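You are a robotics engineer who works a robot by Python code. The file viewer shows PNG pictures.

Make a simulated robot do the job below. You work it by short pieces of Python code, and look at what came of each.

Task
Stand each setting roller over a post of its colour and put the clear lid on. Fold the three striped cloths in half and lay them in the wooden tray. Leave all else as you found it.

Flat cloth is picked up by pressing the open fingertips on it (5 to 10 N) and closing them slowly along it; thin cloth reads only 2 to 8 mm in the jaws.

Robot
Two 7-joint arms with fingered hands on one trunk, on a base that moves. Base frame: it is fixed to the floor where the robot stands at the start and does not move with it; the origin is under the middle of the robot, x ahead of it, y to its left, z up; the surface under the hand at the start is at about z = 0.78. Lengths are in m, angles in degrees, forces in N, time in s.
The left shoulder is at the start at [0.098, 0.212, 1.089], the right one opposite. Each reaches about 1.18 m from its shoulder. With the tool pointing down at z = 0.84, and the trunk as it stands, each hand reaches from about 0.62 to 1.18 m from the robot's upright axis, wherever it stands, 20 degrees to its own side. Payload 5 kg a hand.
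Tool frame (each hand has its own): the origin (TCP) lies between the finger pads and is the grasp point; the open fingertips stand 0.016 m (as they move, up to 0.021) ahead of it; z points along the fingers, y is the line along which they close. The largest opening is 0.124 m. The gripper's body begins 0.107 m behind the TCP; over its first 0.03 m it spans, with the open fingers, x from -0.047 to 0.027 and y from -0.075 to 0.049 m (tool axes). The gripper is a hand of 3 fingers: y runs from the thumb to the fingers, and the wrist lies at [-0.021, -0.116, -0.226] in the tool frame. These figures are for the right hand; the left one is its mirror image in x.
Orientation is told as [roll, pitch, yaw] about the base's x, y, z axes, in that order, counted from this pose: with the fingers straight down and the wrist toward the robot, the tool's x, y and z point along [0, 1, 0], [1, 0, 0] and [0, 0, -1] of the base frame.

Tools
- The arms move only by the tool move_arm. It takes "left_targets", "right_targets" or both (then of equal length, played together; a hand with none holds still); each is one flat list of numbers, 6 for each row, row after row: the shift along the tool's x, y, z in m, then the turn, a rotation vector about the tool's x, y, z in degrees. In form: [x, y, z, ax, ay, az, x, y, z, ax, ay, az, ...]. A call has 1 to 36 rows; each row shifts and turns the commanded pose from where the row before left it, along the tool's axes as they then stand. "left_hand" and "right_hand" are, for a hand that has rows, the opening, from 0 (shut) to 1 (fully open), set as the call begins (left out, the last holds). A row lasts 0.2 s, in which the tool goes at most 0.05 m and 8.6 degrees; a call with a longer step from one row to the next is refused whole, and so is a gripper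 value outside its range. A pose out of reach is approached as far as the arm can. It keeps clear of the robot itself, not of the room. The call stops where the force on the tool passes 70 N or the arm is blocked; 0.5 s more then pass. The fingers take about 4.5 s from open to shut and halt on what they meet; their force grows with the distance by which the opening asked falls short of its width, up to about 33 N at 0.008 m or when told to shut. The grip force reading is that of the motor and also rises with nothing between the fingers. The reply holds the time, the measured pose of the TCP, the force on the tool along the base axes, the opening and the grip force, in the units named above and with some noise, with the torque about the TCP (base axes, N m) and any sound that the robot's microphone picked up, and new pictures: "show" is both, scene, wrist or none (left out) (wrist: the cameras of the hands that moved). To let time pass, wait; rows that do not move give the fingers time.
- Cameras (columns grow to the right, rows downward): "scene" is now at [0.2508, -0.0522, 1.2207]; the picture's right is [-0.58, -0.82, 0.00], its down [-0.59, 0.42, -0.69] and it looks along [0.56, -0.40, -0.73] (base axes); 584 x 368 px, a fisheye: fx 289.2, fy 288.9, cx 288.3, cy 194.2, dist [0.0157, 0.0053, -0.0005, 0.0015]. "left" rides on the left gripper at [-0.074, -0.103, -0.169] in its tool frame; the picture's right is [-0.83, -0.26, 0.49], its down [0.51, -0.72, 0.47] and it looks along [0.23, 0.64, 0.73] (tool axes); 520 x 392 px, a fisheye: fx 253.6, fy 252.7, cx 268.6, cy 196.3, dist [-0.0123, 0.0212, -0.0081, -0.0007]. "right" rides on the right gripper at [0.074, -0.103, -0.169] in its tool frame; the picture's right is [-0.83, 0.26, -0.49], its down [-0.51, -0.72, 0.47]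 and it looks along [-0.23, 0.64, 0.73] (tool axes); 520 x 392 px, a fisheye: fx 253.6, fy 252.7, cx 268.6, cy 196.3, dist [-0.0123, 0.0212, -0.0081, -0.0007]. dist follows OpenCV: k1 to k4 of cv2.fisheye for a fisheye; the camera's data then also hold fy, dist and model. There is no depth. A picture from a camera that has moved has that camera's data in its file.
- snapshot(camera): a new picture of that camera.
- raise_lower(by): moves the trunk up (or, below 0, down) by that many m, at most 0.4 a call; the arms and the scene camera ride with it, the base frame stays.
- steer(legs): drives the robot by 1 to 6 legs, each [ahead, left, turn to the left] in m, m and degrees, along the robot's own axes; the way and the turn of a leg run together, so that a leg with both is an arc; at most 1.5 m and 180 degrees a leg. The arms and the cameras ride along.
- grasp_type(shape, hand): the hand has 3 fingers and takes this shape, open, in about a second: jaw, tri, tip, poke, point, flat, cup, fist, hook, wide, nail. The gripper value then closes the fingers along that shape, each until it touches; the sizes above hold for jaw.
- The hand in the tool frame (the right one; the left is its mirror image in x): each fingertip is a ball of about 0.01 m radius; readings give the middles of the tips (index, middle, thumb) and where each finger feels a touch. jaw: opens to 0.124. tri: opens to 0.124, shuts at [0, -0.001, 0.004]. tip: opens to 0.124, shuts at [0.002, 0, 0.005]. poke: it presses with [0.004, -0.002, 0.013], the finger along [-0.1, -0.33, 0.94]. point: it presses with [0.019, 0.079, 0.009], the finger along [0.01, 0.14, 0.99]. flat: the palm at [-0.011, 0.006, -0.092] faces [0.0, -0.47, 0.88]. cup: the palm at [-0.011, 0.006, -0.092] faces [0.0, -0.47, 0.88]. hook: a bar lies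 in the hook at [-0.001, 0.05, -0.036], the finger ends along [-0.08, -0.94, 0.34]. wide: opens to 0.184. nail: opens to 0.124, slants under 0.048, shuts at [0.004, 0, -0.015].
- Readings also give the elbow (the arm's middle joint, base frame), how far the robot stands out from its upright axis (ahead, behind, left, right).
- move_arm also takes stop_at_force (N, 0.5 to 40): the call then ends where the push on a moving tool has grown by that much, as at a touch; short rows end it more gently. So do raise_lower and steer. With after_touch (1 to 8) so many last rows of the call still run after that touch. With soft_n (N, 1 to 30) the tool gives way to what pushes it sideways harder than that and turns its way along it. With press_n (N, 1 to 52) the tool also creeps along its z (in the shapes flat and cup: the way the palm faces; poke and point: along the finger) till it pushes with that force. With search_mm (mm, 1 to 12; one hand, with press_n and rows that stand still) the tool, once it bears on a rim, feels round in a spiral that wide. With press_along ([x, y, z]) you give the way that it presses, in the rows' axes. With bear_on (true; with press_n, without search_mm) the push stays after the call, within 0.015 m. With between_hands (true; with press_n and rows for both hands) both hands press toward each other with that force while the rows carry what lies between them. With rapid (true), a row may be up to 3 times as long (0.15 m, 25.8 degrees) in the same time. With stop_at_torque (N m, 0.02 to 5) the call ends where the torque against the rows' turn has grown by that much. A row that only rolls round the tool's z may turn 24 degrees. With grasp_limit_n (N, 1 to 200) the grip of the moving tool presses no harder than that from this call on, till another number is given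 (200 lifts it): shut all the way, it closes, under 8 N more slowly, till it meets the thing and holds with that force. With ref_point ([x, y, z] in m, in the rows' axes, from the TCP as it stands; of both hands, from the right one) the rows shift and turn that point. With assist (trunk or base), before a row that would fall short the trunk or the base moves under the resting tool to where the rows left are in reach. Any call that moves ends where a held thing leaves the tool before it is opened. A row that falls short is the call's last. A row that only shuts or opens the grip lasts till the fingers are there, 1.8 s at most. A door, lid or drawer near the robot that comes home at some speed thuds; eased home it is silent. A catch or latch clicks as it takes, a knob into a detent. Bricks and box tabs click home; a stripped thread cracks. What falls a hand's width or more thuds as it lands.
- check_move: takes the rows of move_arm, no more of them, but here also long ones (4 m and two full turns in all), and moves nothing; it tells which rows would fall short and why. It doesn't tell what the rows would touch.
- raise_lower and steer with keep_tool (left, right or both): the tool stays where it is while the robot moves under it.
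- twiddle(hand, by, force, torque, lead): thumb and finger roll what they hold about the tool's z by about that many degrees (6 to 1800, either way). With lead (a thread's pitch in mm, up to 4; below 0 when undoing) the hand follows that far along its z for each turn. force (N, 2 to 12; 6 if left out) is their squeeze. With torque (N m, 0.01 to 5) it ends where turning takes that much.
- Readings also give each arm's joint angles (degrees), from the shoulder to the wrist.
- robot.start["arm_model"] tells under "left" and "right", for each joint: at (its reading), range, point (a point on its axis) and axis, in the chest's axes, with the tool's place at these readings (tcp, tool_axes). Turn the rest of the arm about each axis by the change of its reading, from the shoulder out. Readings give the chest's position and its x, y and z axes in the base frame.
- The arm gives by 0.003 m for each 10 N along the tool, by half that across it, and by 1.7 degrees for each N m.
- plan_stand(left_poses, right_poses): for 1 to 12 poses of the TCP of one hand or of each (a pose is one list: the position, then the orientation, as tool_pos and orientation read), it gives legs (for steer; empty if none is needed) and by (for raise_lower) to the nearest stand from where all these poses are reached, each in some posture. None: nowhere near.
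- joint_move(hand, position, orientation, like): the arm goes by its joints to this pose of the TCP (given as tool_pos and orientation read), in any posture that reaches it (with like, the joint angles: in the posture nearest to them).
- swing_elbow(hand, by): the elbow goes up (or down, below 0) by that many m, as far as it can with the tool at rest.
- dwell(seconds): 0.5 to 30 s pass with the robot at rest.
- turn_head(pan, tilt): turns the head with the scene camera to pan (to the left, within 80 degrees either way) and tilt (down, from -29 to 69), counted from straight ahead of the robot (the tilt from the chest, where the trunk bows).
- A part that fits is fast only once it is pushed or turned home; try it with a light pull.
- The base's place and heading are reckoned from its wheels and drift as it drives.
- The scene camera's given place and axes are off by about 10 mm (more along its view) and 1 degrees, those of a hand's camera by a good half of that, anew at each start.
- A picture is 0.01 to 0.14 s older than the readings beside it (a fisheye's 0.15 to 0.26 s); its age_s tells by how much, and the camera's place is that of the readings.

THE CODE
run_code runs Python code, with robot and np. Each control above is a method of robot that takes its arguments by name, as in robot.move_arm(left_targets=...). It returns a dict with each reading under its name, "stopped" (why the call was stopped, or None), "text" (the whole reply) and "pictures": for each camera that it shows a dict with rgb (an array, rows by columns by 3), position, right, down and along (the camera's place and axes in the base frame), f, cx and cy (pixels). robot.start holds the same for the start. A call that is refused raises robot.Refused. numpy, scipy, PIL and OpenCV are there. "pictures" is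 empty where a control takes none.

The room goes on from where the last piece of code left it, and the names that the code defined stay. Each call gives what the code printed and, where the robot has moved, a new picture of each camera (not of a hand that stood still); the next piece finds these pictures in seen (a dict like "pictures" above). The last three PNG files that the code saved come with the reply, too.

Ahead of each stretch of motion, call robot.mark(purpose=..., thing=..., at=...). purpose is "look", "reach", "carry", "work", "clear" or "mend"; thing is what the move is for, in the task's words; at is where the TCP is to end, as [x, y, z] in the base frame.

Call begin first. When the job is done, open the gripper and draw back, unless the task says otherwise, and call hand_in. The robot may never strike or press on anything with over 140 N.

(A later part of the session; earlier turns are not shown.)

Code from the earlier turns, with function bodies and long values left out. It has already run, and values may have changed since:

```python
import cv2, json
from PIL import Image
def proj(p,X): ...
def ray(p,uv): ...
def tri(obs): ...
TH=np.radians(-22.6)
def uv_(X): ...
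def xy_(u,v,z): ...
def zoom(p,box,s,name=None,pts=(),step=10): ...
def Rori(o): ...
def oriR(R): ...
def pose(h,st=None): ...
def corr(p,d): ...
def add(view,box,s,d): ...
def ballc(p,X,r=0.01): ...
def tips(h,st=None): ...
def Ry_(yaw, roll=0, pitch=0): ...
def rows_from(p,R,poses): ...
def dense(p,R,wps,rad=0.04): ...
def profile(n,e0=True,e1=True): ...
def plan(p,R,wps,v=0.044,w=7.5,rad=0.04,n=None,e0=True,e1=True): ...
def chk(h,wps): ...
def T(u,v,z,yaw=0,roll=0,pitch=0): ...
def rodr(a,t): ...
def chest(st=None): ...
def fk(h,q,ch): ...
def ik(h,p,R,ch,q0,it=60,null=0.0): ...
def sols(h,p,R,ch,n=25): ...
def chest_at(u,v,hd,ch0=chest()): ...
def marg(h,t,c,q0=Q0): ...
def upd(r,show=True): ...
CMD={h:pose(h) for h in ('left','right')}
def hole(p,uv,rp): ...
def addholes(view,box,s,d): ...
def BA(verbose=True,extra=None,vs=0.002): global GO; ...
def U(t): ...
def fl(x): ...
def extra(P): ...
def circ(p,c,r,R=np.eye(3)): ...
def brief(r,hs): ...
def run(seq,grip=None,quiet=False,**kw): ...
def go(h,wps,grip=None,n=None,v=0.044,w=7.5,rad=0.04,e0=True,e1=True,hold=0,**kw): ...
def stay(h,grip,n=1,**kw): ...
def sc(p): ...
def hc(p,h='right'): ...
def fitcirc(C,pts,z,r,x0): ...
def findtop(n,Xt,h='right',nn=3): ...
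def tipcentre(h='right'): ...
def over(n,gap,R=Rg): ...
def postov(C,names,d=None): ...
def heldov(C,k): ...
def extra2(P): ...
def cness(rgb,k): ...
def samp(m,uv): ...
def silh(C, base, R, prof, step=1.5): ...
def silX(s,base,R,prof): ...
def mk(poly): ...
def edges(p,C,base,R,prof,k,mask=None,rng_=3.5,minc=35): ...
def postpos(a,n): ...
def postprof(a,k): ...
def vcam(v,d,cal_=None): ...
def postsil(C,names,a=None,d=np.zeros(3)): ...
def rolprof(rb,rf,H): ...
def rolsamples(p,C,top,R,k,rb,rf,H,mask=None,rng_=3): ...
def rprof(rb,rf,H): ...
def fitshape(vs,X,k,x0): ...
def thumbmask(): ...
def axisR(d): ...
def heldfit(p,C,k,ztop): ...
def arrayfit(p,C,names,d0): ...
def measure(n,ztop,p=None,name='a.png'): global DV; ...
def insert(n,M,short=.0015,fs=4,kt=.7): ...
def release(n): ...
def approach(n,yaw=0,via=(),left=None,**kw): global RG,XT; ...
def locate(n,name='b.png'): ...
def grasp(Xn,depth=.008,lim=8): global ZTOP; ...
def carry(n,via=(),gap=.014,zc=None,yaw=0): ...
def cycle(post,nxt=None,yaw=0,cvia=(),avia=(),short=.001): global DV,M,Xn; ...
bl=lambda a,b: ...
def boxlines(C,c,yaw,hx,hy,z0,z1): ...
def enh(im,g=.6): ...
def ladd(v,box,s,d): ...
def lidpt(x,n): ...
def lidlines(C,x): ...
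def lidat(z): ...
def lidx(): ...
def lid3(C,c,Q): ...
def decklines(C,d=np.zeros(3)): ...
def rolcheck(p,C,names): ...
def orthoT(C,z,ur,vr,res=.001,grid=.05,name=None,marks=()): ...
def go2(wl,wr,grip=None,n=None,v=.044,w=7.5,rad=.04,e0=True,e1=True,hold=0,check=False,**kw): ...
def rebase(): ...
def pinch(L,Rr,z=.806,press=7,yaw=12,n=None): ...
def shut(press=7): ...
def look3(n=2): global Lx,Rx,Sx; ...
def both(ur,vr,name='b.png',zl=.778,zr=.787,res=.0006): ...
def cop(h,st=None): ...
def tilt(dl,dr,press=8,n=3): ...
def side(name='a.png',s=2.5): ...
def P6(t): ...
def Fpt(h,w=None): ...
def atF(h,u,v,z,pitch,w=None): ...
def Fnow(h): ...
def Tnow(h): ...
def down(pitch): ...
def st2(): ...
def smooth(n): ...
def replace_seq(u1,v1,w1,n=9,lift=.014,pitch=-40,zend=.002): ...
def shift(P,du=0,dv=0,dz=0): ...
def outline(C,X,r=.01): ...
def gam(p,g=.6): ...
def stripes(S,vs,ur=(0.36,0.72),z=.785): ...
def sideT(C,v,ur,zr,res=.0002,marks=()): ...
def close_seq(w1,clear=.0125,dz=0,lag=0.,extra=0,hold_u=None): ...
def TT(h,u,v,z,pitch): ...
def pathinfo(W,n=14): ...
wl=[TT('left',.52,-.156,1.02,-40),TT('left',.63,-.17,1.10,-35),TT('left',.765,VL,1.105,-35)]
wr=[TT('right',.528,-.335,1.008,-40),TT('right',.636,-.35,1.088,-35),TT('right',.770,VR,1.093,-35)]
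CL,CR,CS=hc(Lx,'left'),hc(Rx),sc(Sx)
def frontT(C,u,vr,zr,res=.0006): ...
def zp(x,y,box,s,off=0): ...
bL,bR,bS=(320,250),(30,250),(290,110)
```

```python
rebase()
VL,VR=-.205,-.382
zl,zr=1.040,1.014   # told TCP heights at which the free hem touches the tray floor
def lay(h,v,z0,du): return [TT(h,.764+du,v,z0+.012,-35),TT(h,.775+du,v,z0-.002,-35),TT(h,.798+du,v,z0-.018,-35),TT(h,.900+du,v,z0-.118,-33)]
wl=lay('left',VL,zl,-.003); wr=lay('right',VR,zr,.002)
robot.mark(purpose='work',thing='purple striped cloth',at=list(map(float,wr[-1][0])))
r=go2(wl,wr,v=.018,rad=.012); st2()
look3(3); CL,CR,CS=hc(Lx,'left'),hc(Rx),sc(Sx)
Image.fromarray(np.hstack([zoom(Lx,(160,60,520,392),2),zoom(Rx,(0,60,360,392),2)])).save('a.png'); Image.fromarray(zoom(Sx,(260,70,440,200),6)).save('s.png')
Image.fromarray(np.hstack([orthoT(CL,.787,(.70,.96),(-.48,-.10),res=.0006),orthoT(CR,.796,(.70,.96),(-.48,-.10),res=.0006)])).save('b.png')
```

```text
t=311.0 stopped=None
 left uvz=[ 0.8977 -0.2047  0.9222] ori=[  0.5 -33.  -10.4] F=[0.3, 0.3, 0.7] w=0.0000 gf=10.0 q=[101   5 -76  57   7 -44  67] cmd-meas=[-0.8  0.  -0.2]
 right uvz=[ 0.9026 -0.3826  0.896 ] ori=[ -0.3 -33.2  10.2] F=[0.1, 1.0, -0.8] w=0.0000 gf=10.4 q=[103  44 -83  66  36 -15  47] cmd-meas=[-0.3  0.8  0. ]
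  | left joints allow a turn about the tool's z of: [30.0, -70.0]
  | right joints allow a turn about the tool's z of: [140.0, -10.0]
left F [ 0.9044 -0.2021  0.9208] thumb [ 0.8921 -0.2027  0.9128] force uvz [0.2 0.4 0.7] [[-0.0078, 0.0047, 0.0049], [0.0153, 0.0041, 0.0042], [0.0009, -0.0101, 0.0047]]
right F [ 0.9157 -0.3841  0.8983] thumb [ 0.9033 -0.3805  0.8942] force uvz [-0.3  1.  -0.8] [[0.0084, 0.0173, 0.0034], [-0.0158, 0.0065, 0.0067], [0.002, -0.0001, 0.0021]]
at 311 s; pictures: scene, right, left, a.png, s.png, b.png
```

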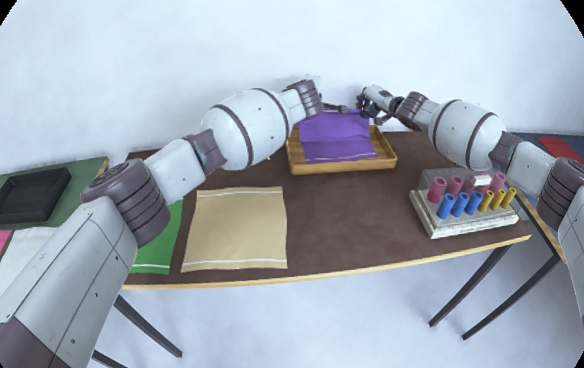

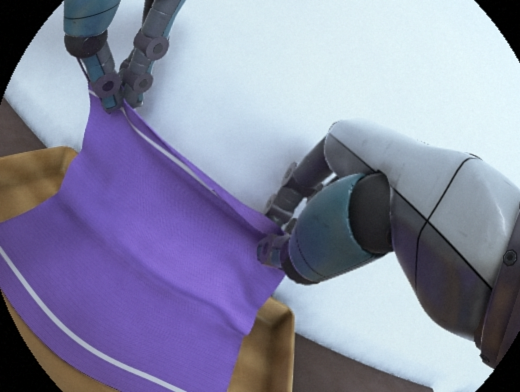

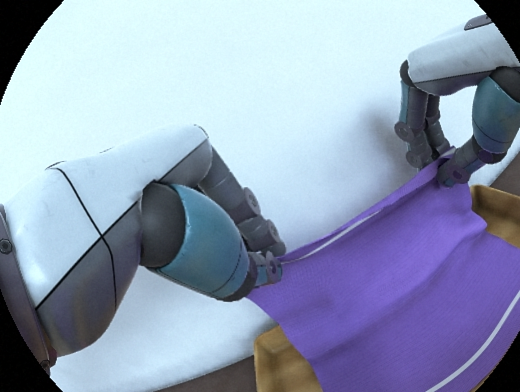

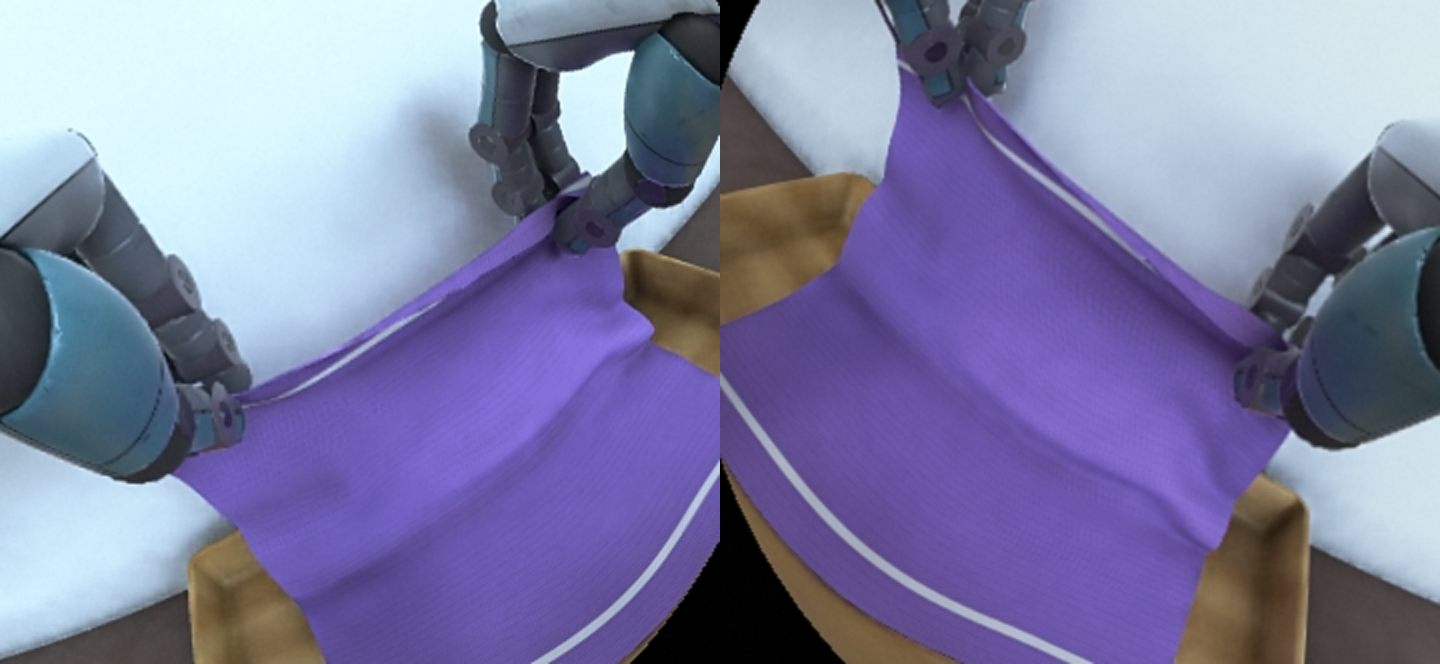

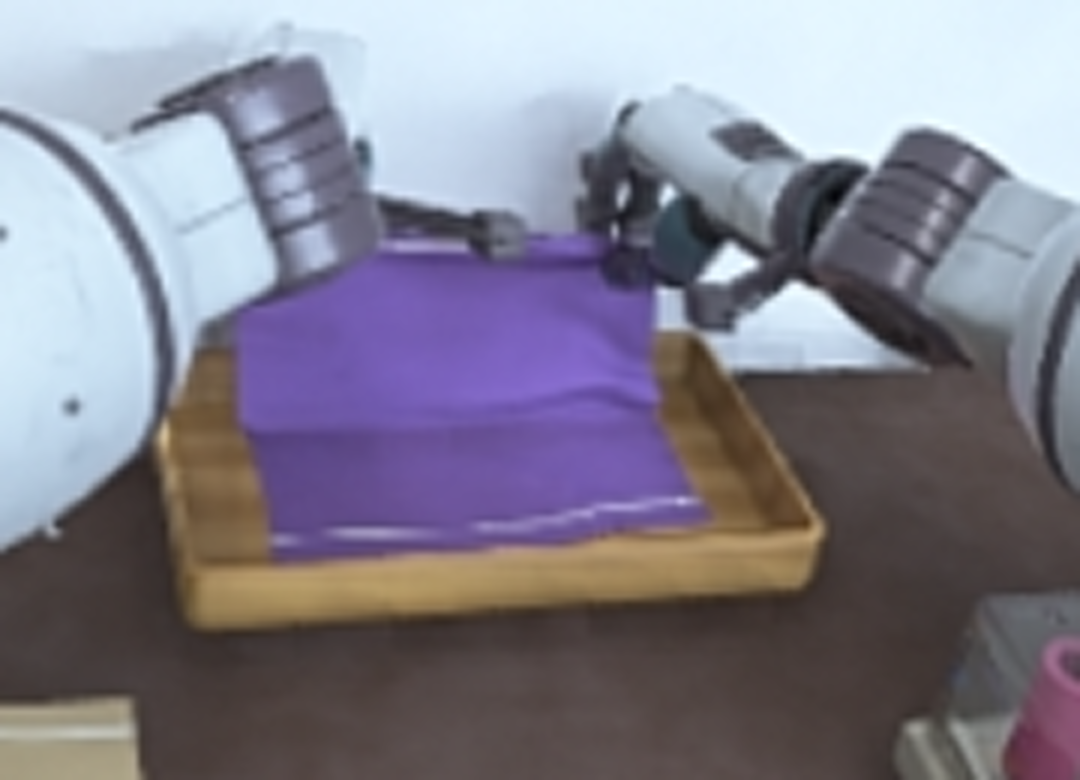

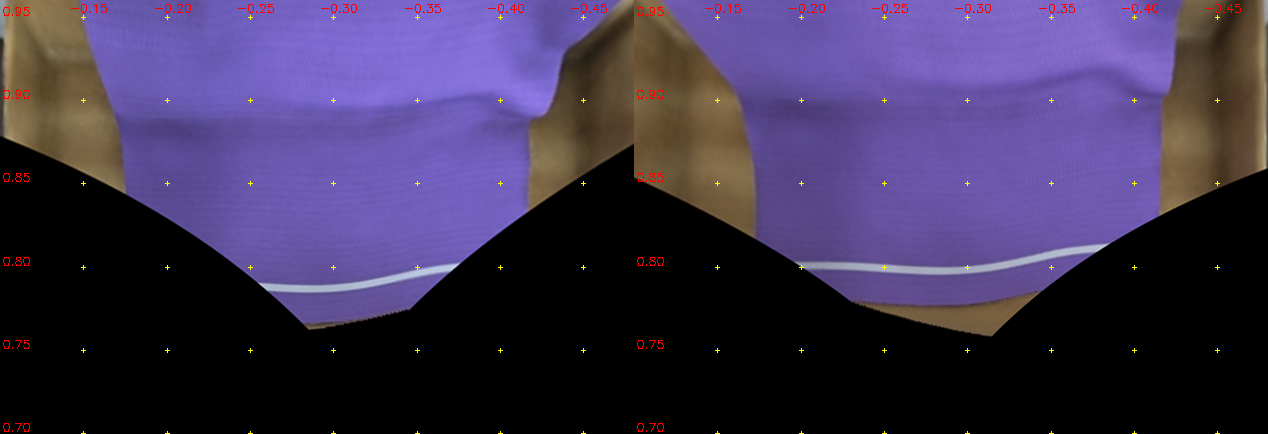

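```python
rebase()
wl=[TT('left',.862,-.206,.908,-28),TT('left',.820,-.207,.872,-20),TT('left',.783,-.208,.825,-12)]
wr=[TT('right',.876,-.384,.884,-29),TT('right',.846,-.386,.857,-23),TT('right',.824,-.387,.826,-16)]
robot.mark(purpose='work',thing='purple striped cloth',at=list(map(float,wr[-1][0])))
r=go2(wl,wr,v=.018,rad=.03); st2()
look3(2); CL,CR,CS=hc(Lx,'left'),hc(Rx),sc(Sx)
Image.fromarray(np.hstack([zoom(Lx,(160,60,520,392),2),zoom(Rx,(0,60,360,392),2)])).save('a.png'); Image.fromarray(zoom(Sx,(260,70,440,200),6)).save('s.png')
Image.fromarray(np.hstack([orthoT(CL,.79,(.70,.96),(-.48,-.10),res=.0006),orthoT(CR,.799,(.70,.96),(-.48,-.10),res=.0006)])).save('b.png')
```

```text
t=314.1 stopped=None
 left uvz=[ 0.7824 -0.2088  0.8247] ori=[ -0.3 -12.1  -9.8] F=[-0.1, -2.1, 0.4] w=0.0000 gf=9.5 q=[ 98   8 -77  68  26 -60  59] cmd-meas=[0.8 0.6 0.3]
 right uvz=[ 0.8232 -0.3863  0.8257] ori=[  0.  -16.   10.1] F=[0.5, 2.4, -0.8] w=0.0000 gf=10.2 q=[109  48 -97  73  57 -25  38] cmd-meas=[ 0.5 -0.9  0.3]
  | left joints allow a turn about the tool's z of: [90.0, -80.0]
  | right joints allow a turn about the tool's z of: [140.0, 0.0]
left F [ 0.7884 -0.2062  0.8205] thumb [ 0.7738 -0.2065  0.818 ] force uvz [ 0.7 -2.   0.4] [[-0.0081, 0.0047, 0.0062], [0.0153, 0.0041, 0.0042], [0.0009, -0.0101, 0.0047]]
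right F [ 0.8359 -0.3874  0.8242] thumb [ 0.8223 -0.3833  0.8239] force uvz [-0.5  2.4 -0.8] [[0.0084, 0.0173, 0.0034], [-0.0149, 0.0056, 0.0063], [0.0031, -0.0008, 0.0016]]
at 314 s; pictures: scene, right, left, a.png, s.png, b.png
```

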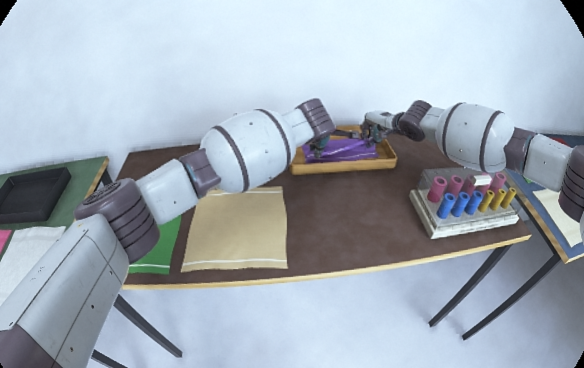

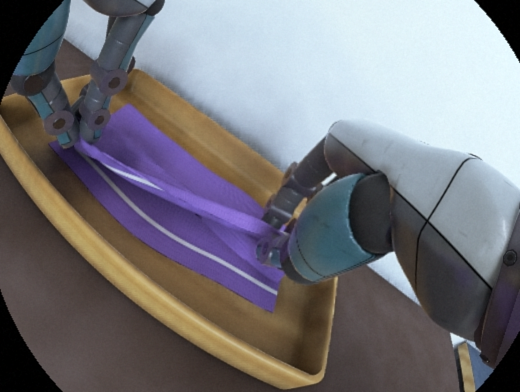

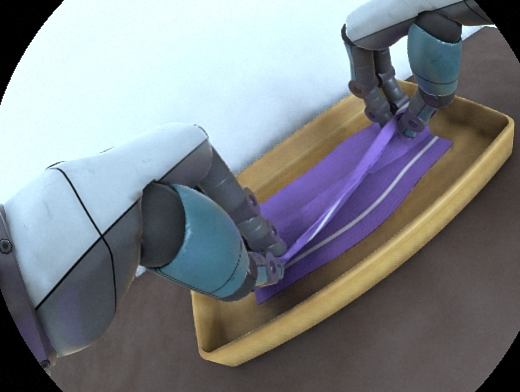

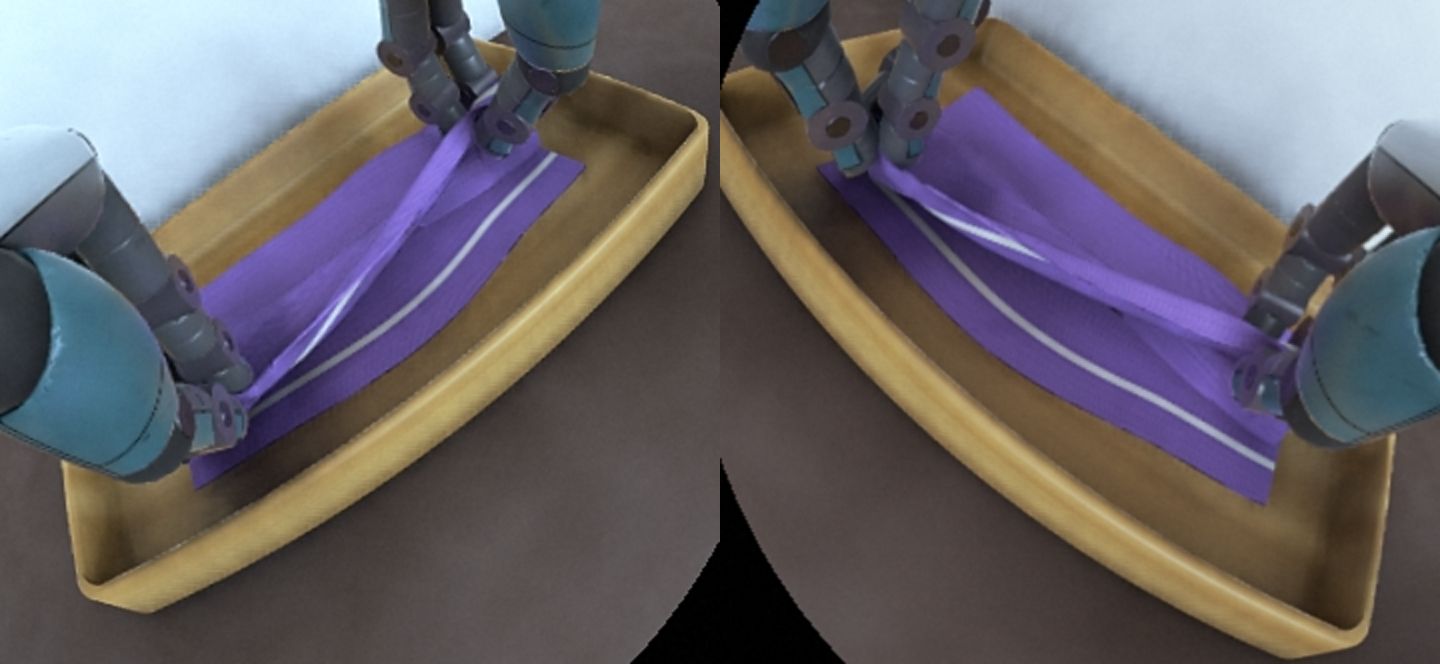

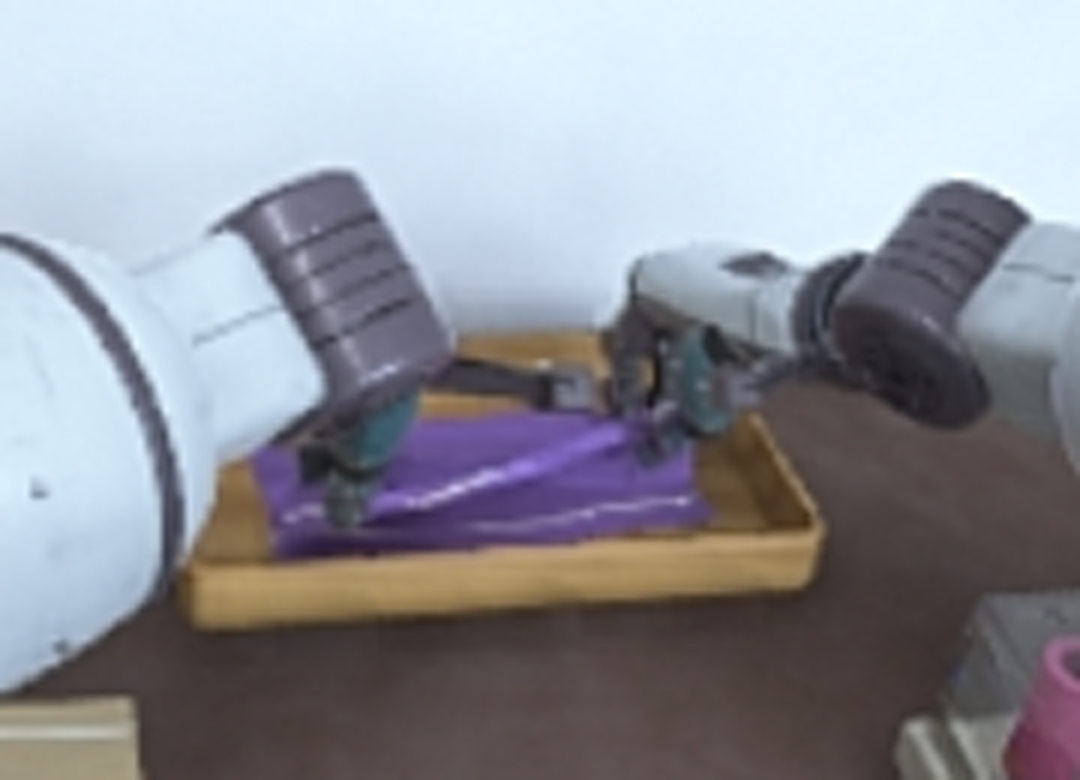

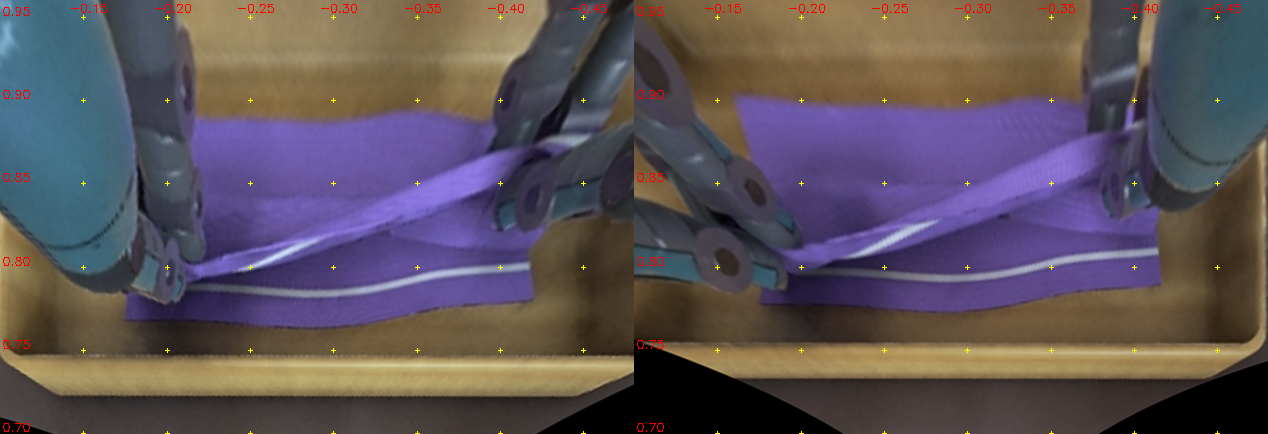

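```python
look3(5); CL,CR,CS=hc(Lx,'left'),hc(Rx),sc(Sx)
a=zoom(gam(Lx),(235,225,325,315),7); b=zoom(gam(Rx),(225,215,315,305),7)
c=zoom(gam(Lx),(365,85,455,175),7); d=zoom(gam(Rx),(45,90,135,180),7)
Image.fromarray(np.vstack([np.hstack([a,b]),np.hstack([d,c])])).save('b.png')
Image.fromarray(zoom(gam(Sx),(295,125,385,170),12)).save('s.png')
```

```text
at 314 s; pictures: b.png, s.png
```

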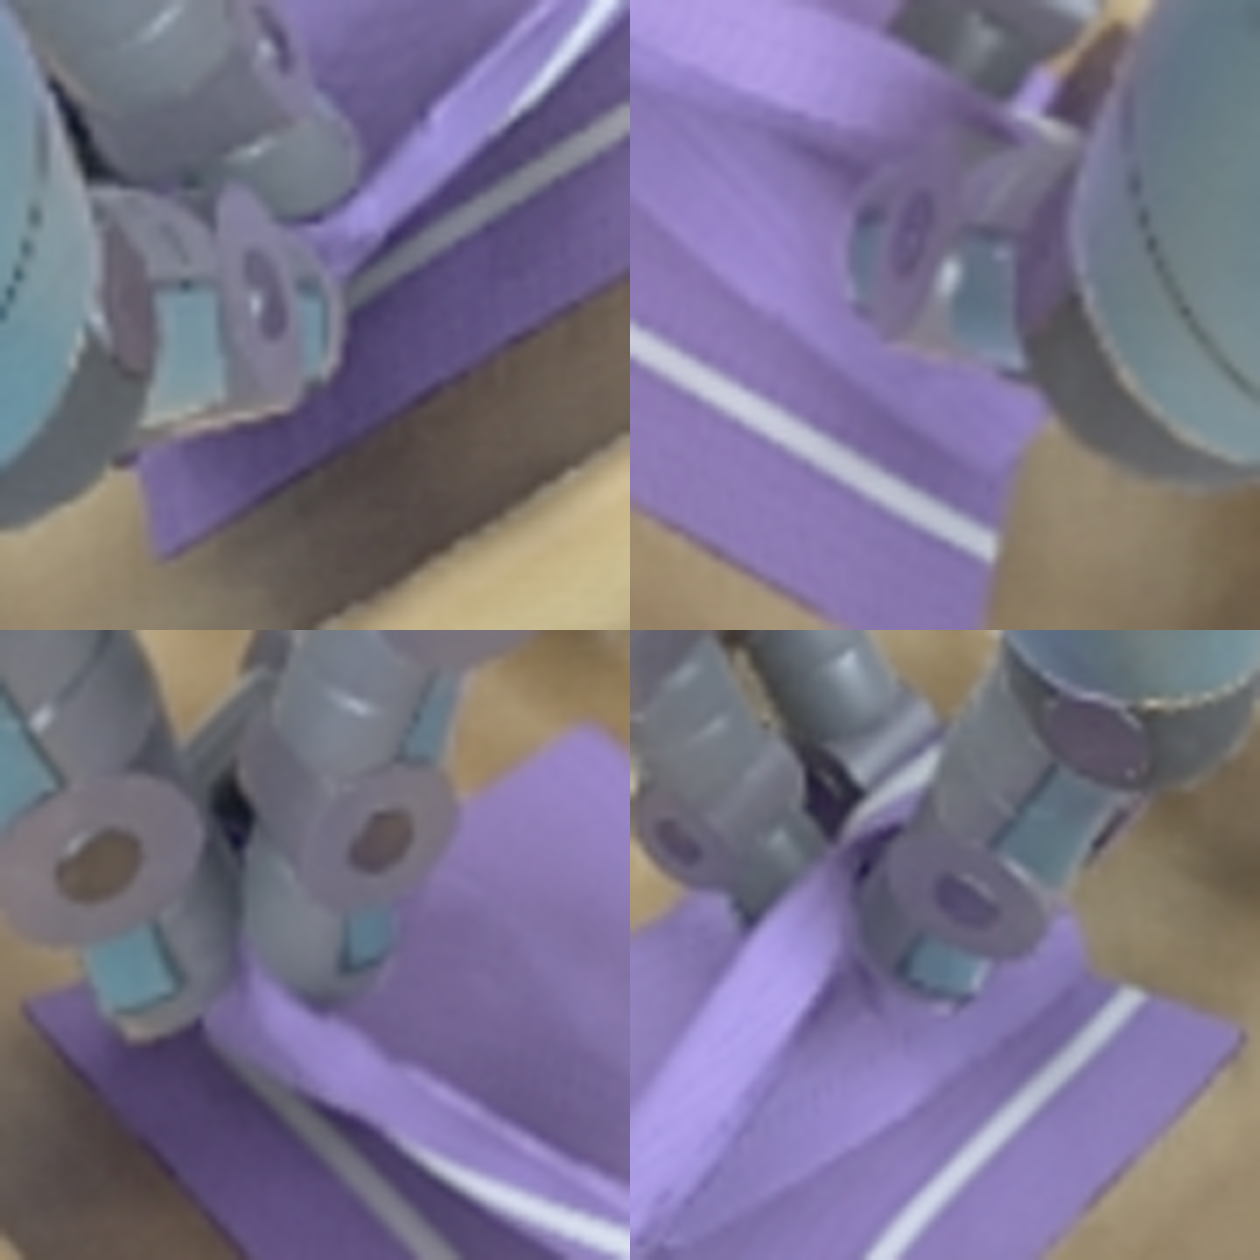

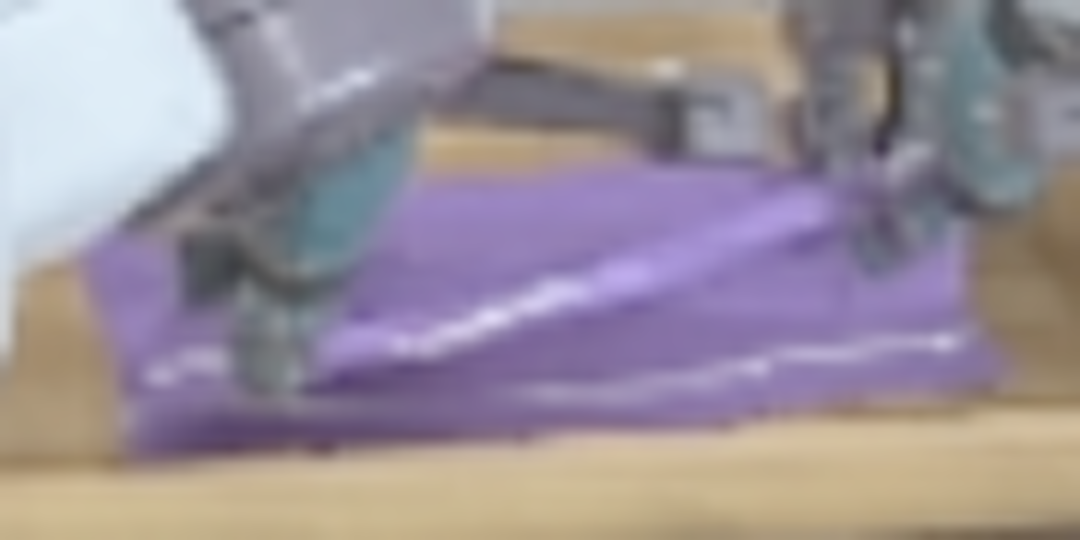

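```python
rebase()
wl=[TT('left',.822,-.211,.868,-20),TT('left',.868,-.210,.905,-29),TT('left',.901,-.209,.914,-35)]
wr=[TT('right',.848,-.384,.858,-23),TT('right',.885,-.382,.880,-31),TT('right',.911,-.381,.880,-36)]
robot.mark(purpose='mend',thing='purple striped cloth',at=list(map(float,wr[-1][0])))
r=go2(wl,wr,v=.022,rad=.03); st2()
look3(2); CL,CR,CS=hc(Lx,'left'),hc(Rx),sc(Sx)
Image.fromarray(np.hstack([zoom(Lx,(160,60,520,392),2),zoom(Rx,(0,60,360,392),2)])).save('a.png'); Image.fromarray(zoom(Sx,(260,70,440,200),6)).save('s.png')
Image.fromarray(np.hstack([orthoT(CL,.787,(.70,.96),(-.48,-.10),res=.0006),orthoT(CR,.796,(.70,.96),(-.48,-.10),res=.0006)])).save('b.png')
```

```text
t=316.4 stopped=None
 left uvz=[ 0.9016 -0.2086  0.9135] ori=[  0.  -34.9 -10.4] F=[0.7, 0.6, 0.6] w=0.0000 gf=9.8 q=[100   4 -76  56   4 -42  70] cmd-meas=[-0.7 -0.1  0.5]
 right uvz=[ 0.9118 -0.3819  0.8795] ori=[  0.5 -35.9   9.6] F=[0.4, 1.0, -0.7] w=0.0000 gf=9.8 q=[ 98  43 -78  63  28 -12  51] cmd-meas=[-0.4  1.2  0.5]
  | left joints allow a turn about the tool's z of: [40.0, -70.0]
  | right joints allow a turn about the tool's z of: [110.0, -70.0]
left F [ 0.9085 -0.2059  0.9122] thumb [ 0.8963 -0.2067  0.9039] force uvz [0.4 0.8 0.6] [[-0.0074, 0.0047, 0.0052], [0.0153, 0.0041, 0.0042], [0.0009, -0.0101, 0.0047]]
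right F [ 0.9243 -0.3831  0.8823] thumb [ 0.9115 -0.3788  0.8778] force uvz [-0.   1.1 -0.7] [[0.0084, 0.0173, 0.0034], [-0.0149, 0.0056, 0.0063], [0.0031, -0.0008, 0.0016]]
at 317 s; pictures: scene, right, left, a.png, s.png, b.png
```

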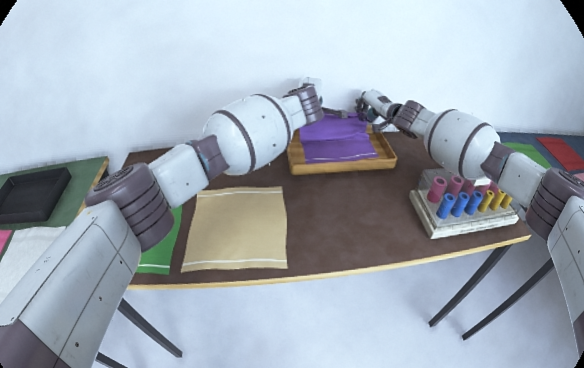

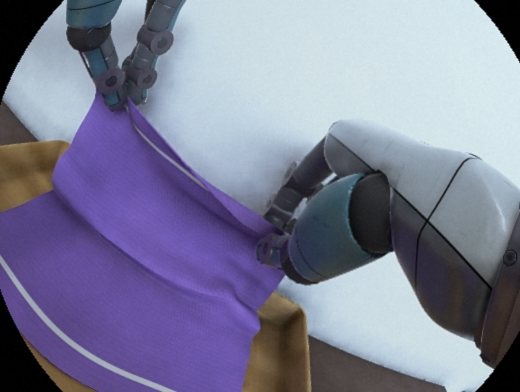

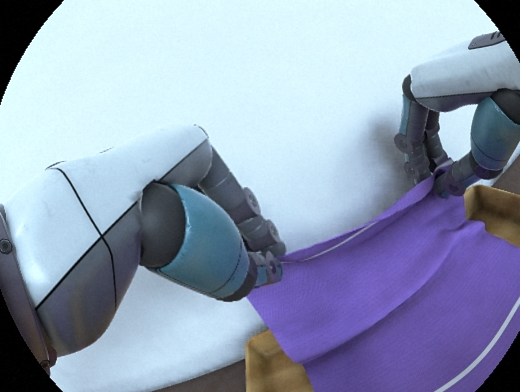

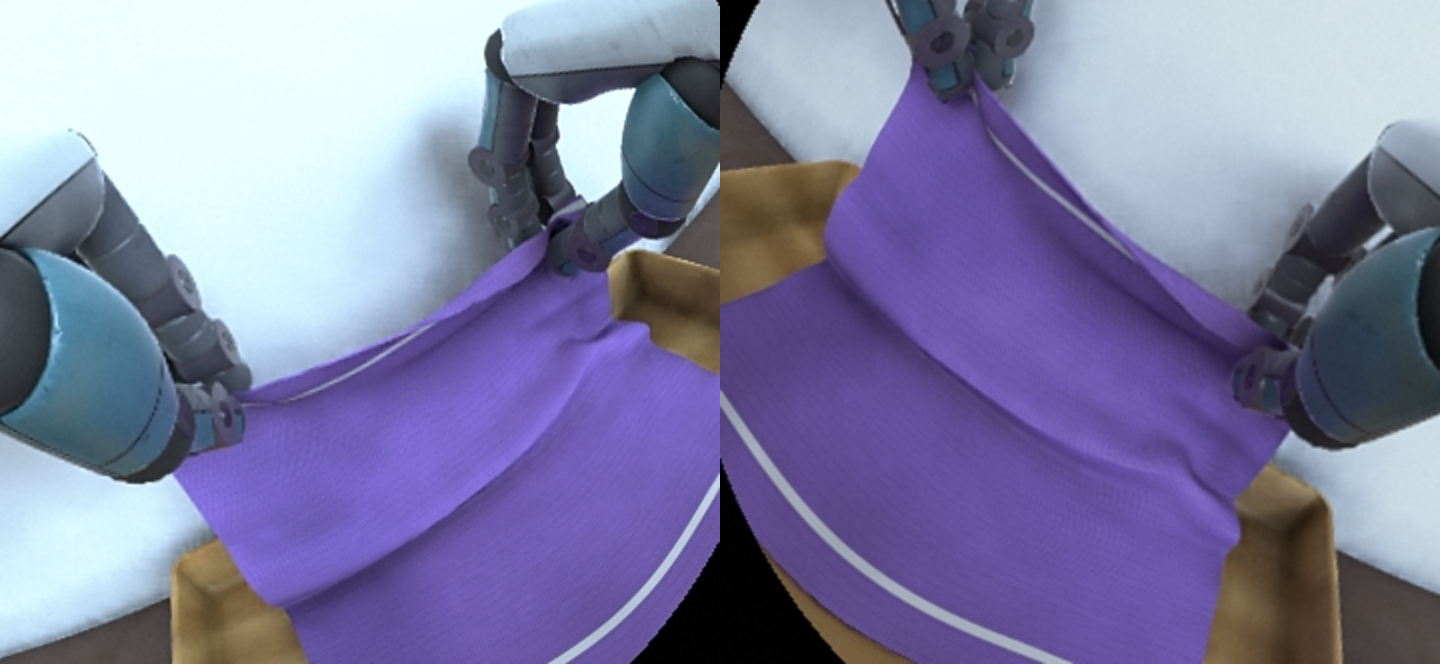

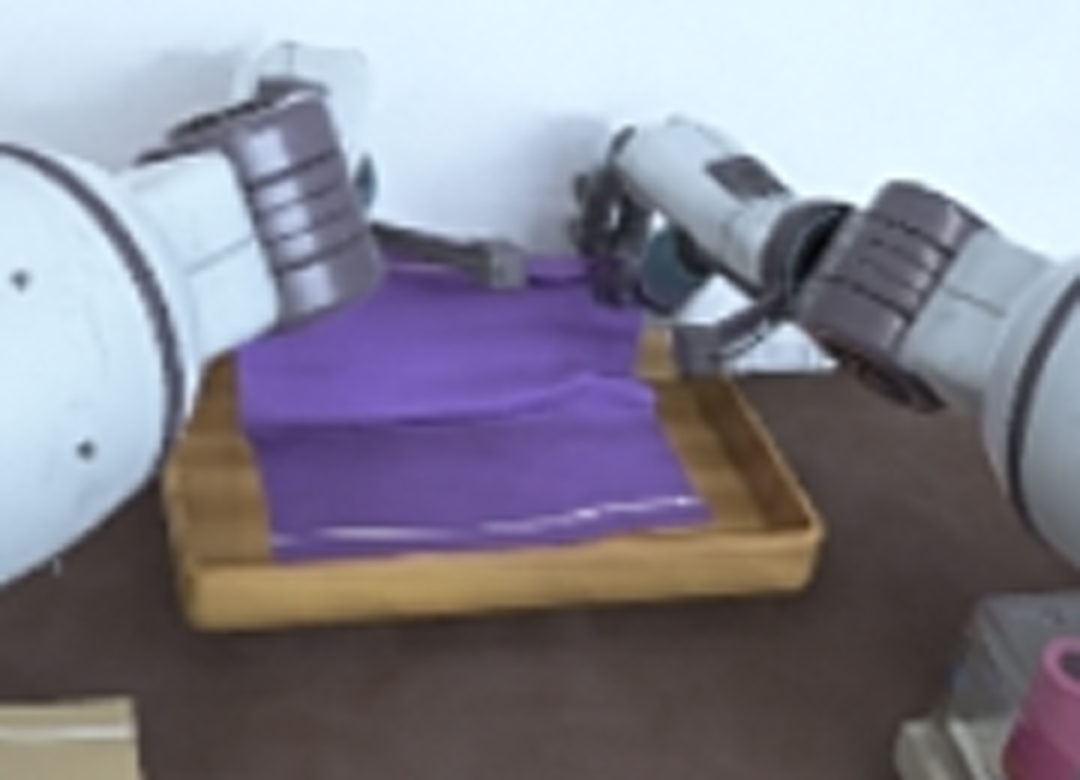

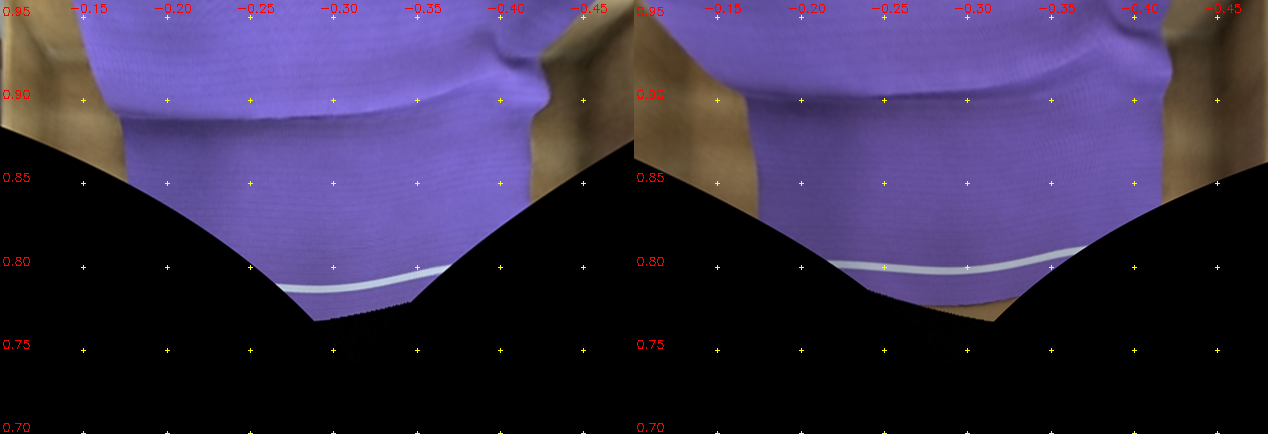

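```python
rebase()
wl=[TT('left',.862,-.209,.895,-28),TT('left',.820,-.209,.863,-20),TT('left',.780,-.209,.824,-12)]
wr=[TT('right',.884,-.382,.866,-30),TT('right',.853,-.383,.843,-23),TT('right',.824,-.383,.820,-16)]
robot.mark(purpose='work',thing='purple striped cloth',at=list(map(float,wr[-1][0])))
r=go2(wl,wr,v=.02,rad=.03); st2()
look3(3); CL,CR,CS=hc(Lx,'left'),hc(Rx),sc(Sx)
Image.fromarray(np.hstack([zoom(Lx,(160,60,520,392),2),zoom(Rx,(0,60,360,392),2)])).save('a.png'); Image.fromarray(zoom(gam(Sx),(295,125,385,170),12)).save('s.png')
Image.fromarray(np.hstack([orthoT(gam(CL),.79,(.70,.96),(-.48,-.10),res=.0006),orthoT(gam(CR),.799,(.70,.96),(-.48,-.10),res=.0006)])).save('b.png')
```

```text
t=318.9 stopped=None
 left uvz=[ 0.7798 -0.2096  0.8241] ori=[  0.  -12.   -9.9] F=[0.2, -1.0, 0.3] w=0.0000 gf=10.1 q=[ 98   8 -77  69  25 -60  59] cmd-meas=[ 0.4  0.5 -0.1]
 right uvz=[ 0.824  -0.3831  0.8213] ori=[ -0.2 -16.2   9.8] F=[0.3, 1.3, -0.7] w=0.0000 gf=10.0 q=[110  48 -99  73  55 -24  41] cmd-meas=[ 0.   0.1 -1.3]
  | left joints allow a turn about the tool's z of: [90.0, -80.0]
  | right joints allow a turn about the tool's z of: [140.0, 0.0]
left F [ 0.7857 -0.2066  0.8204] thumb [ 0.7712 -0.2072  0.8174] force uvz [ 0.6 -0.8  0.3] [[-0.0074, 0.0047, 0.0052], [0.0153, 0.0041, 0.0042], [0.0009, -0.0101, 0.0047]]
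right F [ 0.8367 -0.3842  0.8198] thumb [ 0.8231 -0.3801  0.8195] force uvz [-0.2  1.3 -0.7] [[0.0084, 0.0173, 0.0034], [-0.0149, 0.0056, 0.0063], [0.0031, -0.0008, 0.0016]]
at 319 s; pictures: scene, right, left, a.png, s.png, b.png
```

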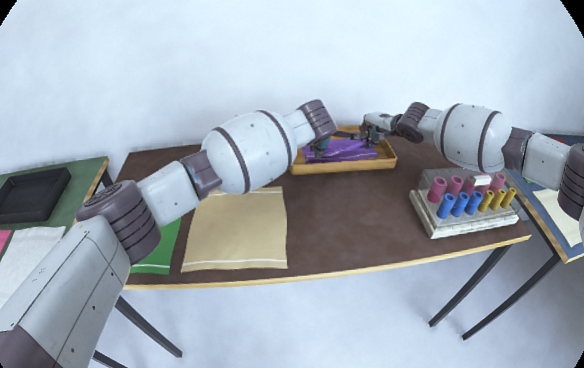

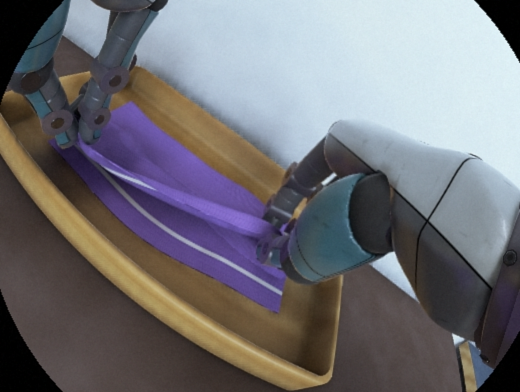

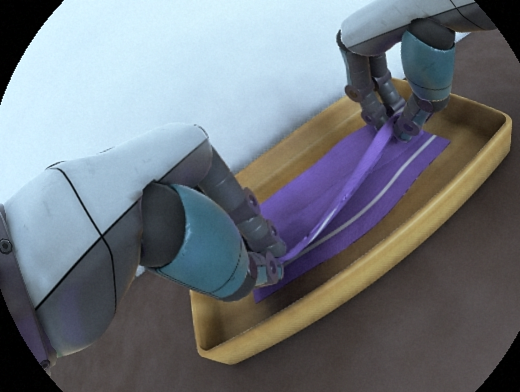

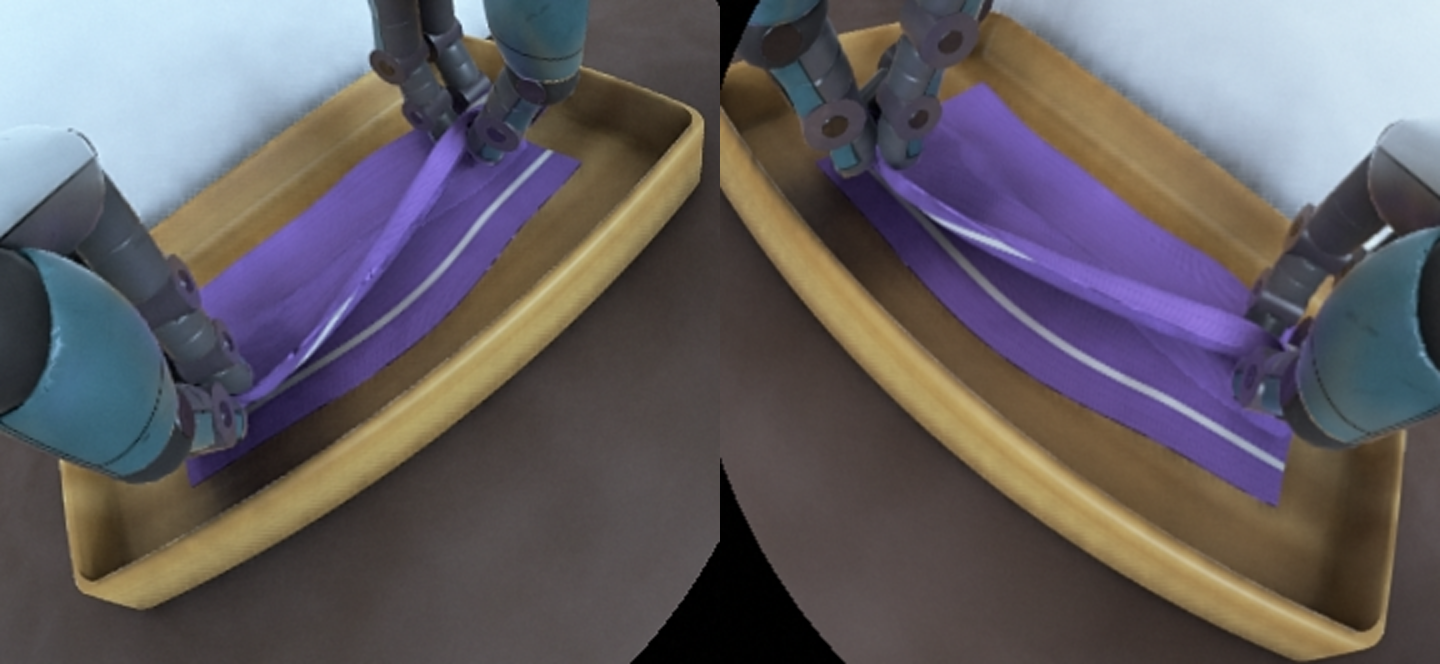

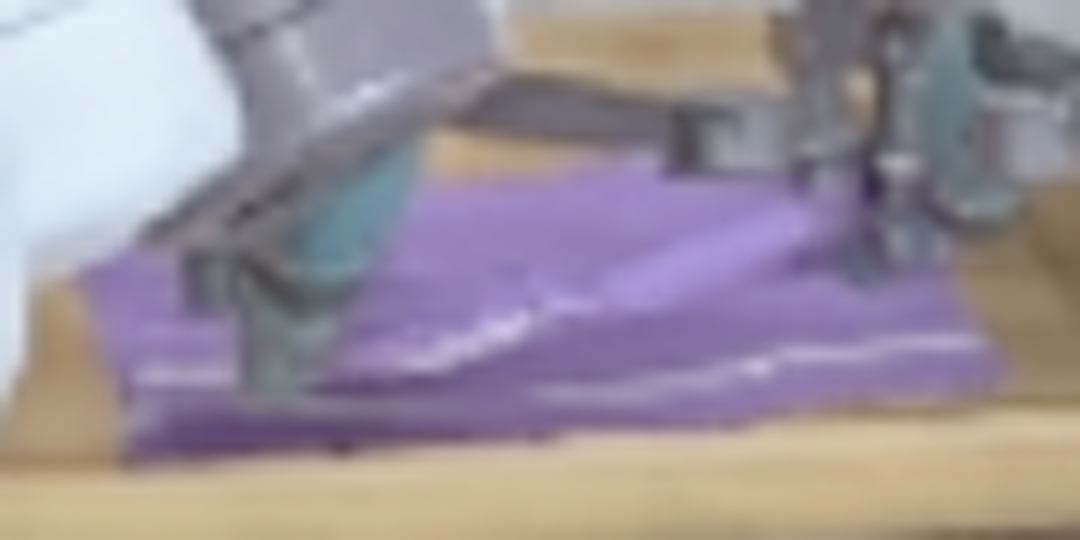

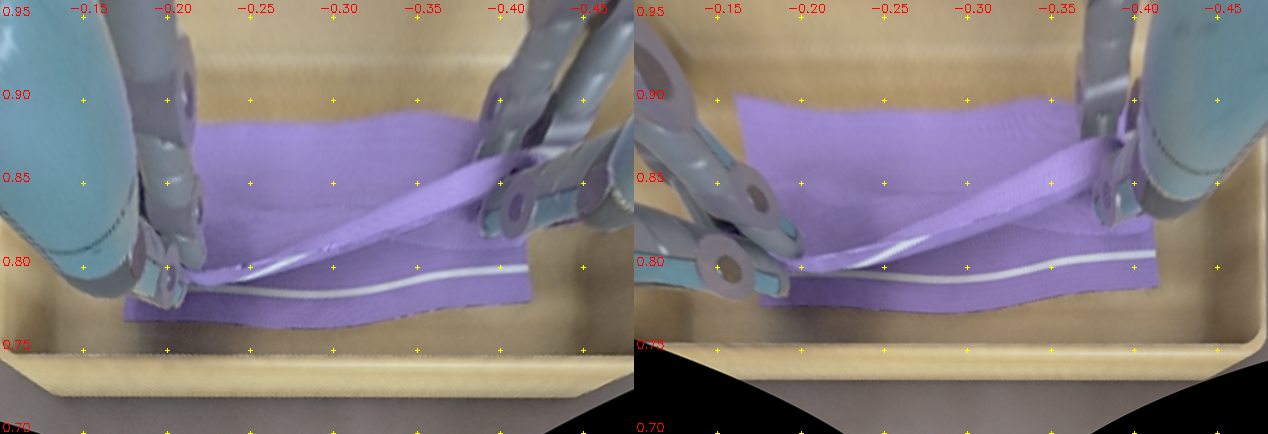

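```python
rebase()
r=go2([TT('left',.774,-.208,.826,-11)],[TT('right',.806,-.384,.820,-14)],n=3)
rebase()
wl=[TT('left',.773,-.208,.829,-11),TT('left',.764,-.208,.85,-14),TT('left',.745,-.206,.90,-22)]
wr=[TT('right',.803,-.384,.822,-14),TT('right',.782,-.384,.842,-16),TT('right',.755,-.382,.90,-22)]
seq={'left':[CMD['left']]*2+plan(*CMD['left'],wl,n=8,rad=.015),'right':[CMD['right']]*2+plan(*CMD['right'],wr,n=8,rad=.015)}
robot.mark(purpose='clear',thing='purple striped cloth',at=list(map(float,wr[-1][0])))
r=run(seq,{h:.024/.124 for h in CMD}); st2()
look3(3); CL,CR,CS=hc(Lx,'left'),hc(Rx),sc(Sx)
Image.fromarray(np.hstack([zoom(Lx,(160,60,520,392),2),zoom(Rx,(0,60,360,392),2)])).save('a.png'); Image.fromarray(zoom(gam(Sx),(285,120,405,180),9)).save('s.png')
Image.fromarray(np.hstack([orthoT(gam(CL),.79,(.70,.96),(-.48,-.10),res=.0006),orthoT(gam(CR),.799,(.70,.96),(-.48,-.10),res=.0006)])).save('b.png')
```

```text
t=320.0 stopped=None
 left uvz=[ 0.7742 -0.2077  0.8261] ori=[ -0.1 -11.   -9.9] F=[0.2, -0.7, 0.0] w=0.0000 gf=10.5 q=[ 98   8 -76  70  26 -62  59] cmd-meas=[-0.3 -0.2 -0.1]
 right uvz=[ 0.8059 -0.3838  0.819 ] ori=[  0.  -13.7  10.3] F=[0.2, 0.6, -0.4] w=0.0000 gf=10.3 q=[ 111   49 -100   75   58  -26   38] cmd-meas=[ 0.  -0.3  1. ]
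  | left joints allow a turn about the tool's z of: [90.0, -80.0]
  | right joints allow a turn about the tool's z of: [150.0, 0.0]
t=323.3 stopped=None
 left uvz=[ 0.7446 -0.2062  0.8995] ori=[  0.  -21.9  -9.9] F=[0.3, 0.2, 0.4] w=0.0238 gf=0.1 q=[ 98  13 -77  85  16 -66  67] cmd-meas=[0.4 0.  0.5]
 right uvz=[ 0.755  -0.3828  0.9   ] ori=[ -0.1 -21.8   9.6] F=[0.0, 0.5, -0.8] w=0.0230 gf=0.1 q=[110  59 -92  92  40 -30  53] cmd-meas=[0.3 0.7 0. ]
  | left joints allow a turn about the tool's z of: [150.0, -130.0]
  | right joints allow a turn about the tool's z of: [160.0, -10.0]
left F [ 0.7677 -0.2063  0.9028] thumb [ 0.7249 -0.2029  0.8867] force uvz [0.2 0.3 0.4] [[-0.0083, 0.0222, 0.006], [0.016, 0.0226, 0.0048], [-0.0002, -0.0233, 0.0044]]
right F [ 0.777  -0.3829  0.903 ] thumb [ 0.7357 -0.3859  0.8893] force uvz [-0.2  0.5 -0.8] [[0.0093, 0.0209, 0.0053], [-0.0169, 0.0217, 0.0052], [0.0001, -0.0221, 0.0027]]
at 323 s; pictures: scene, right, left, a.png, s.png, b.png
```

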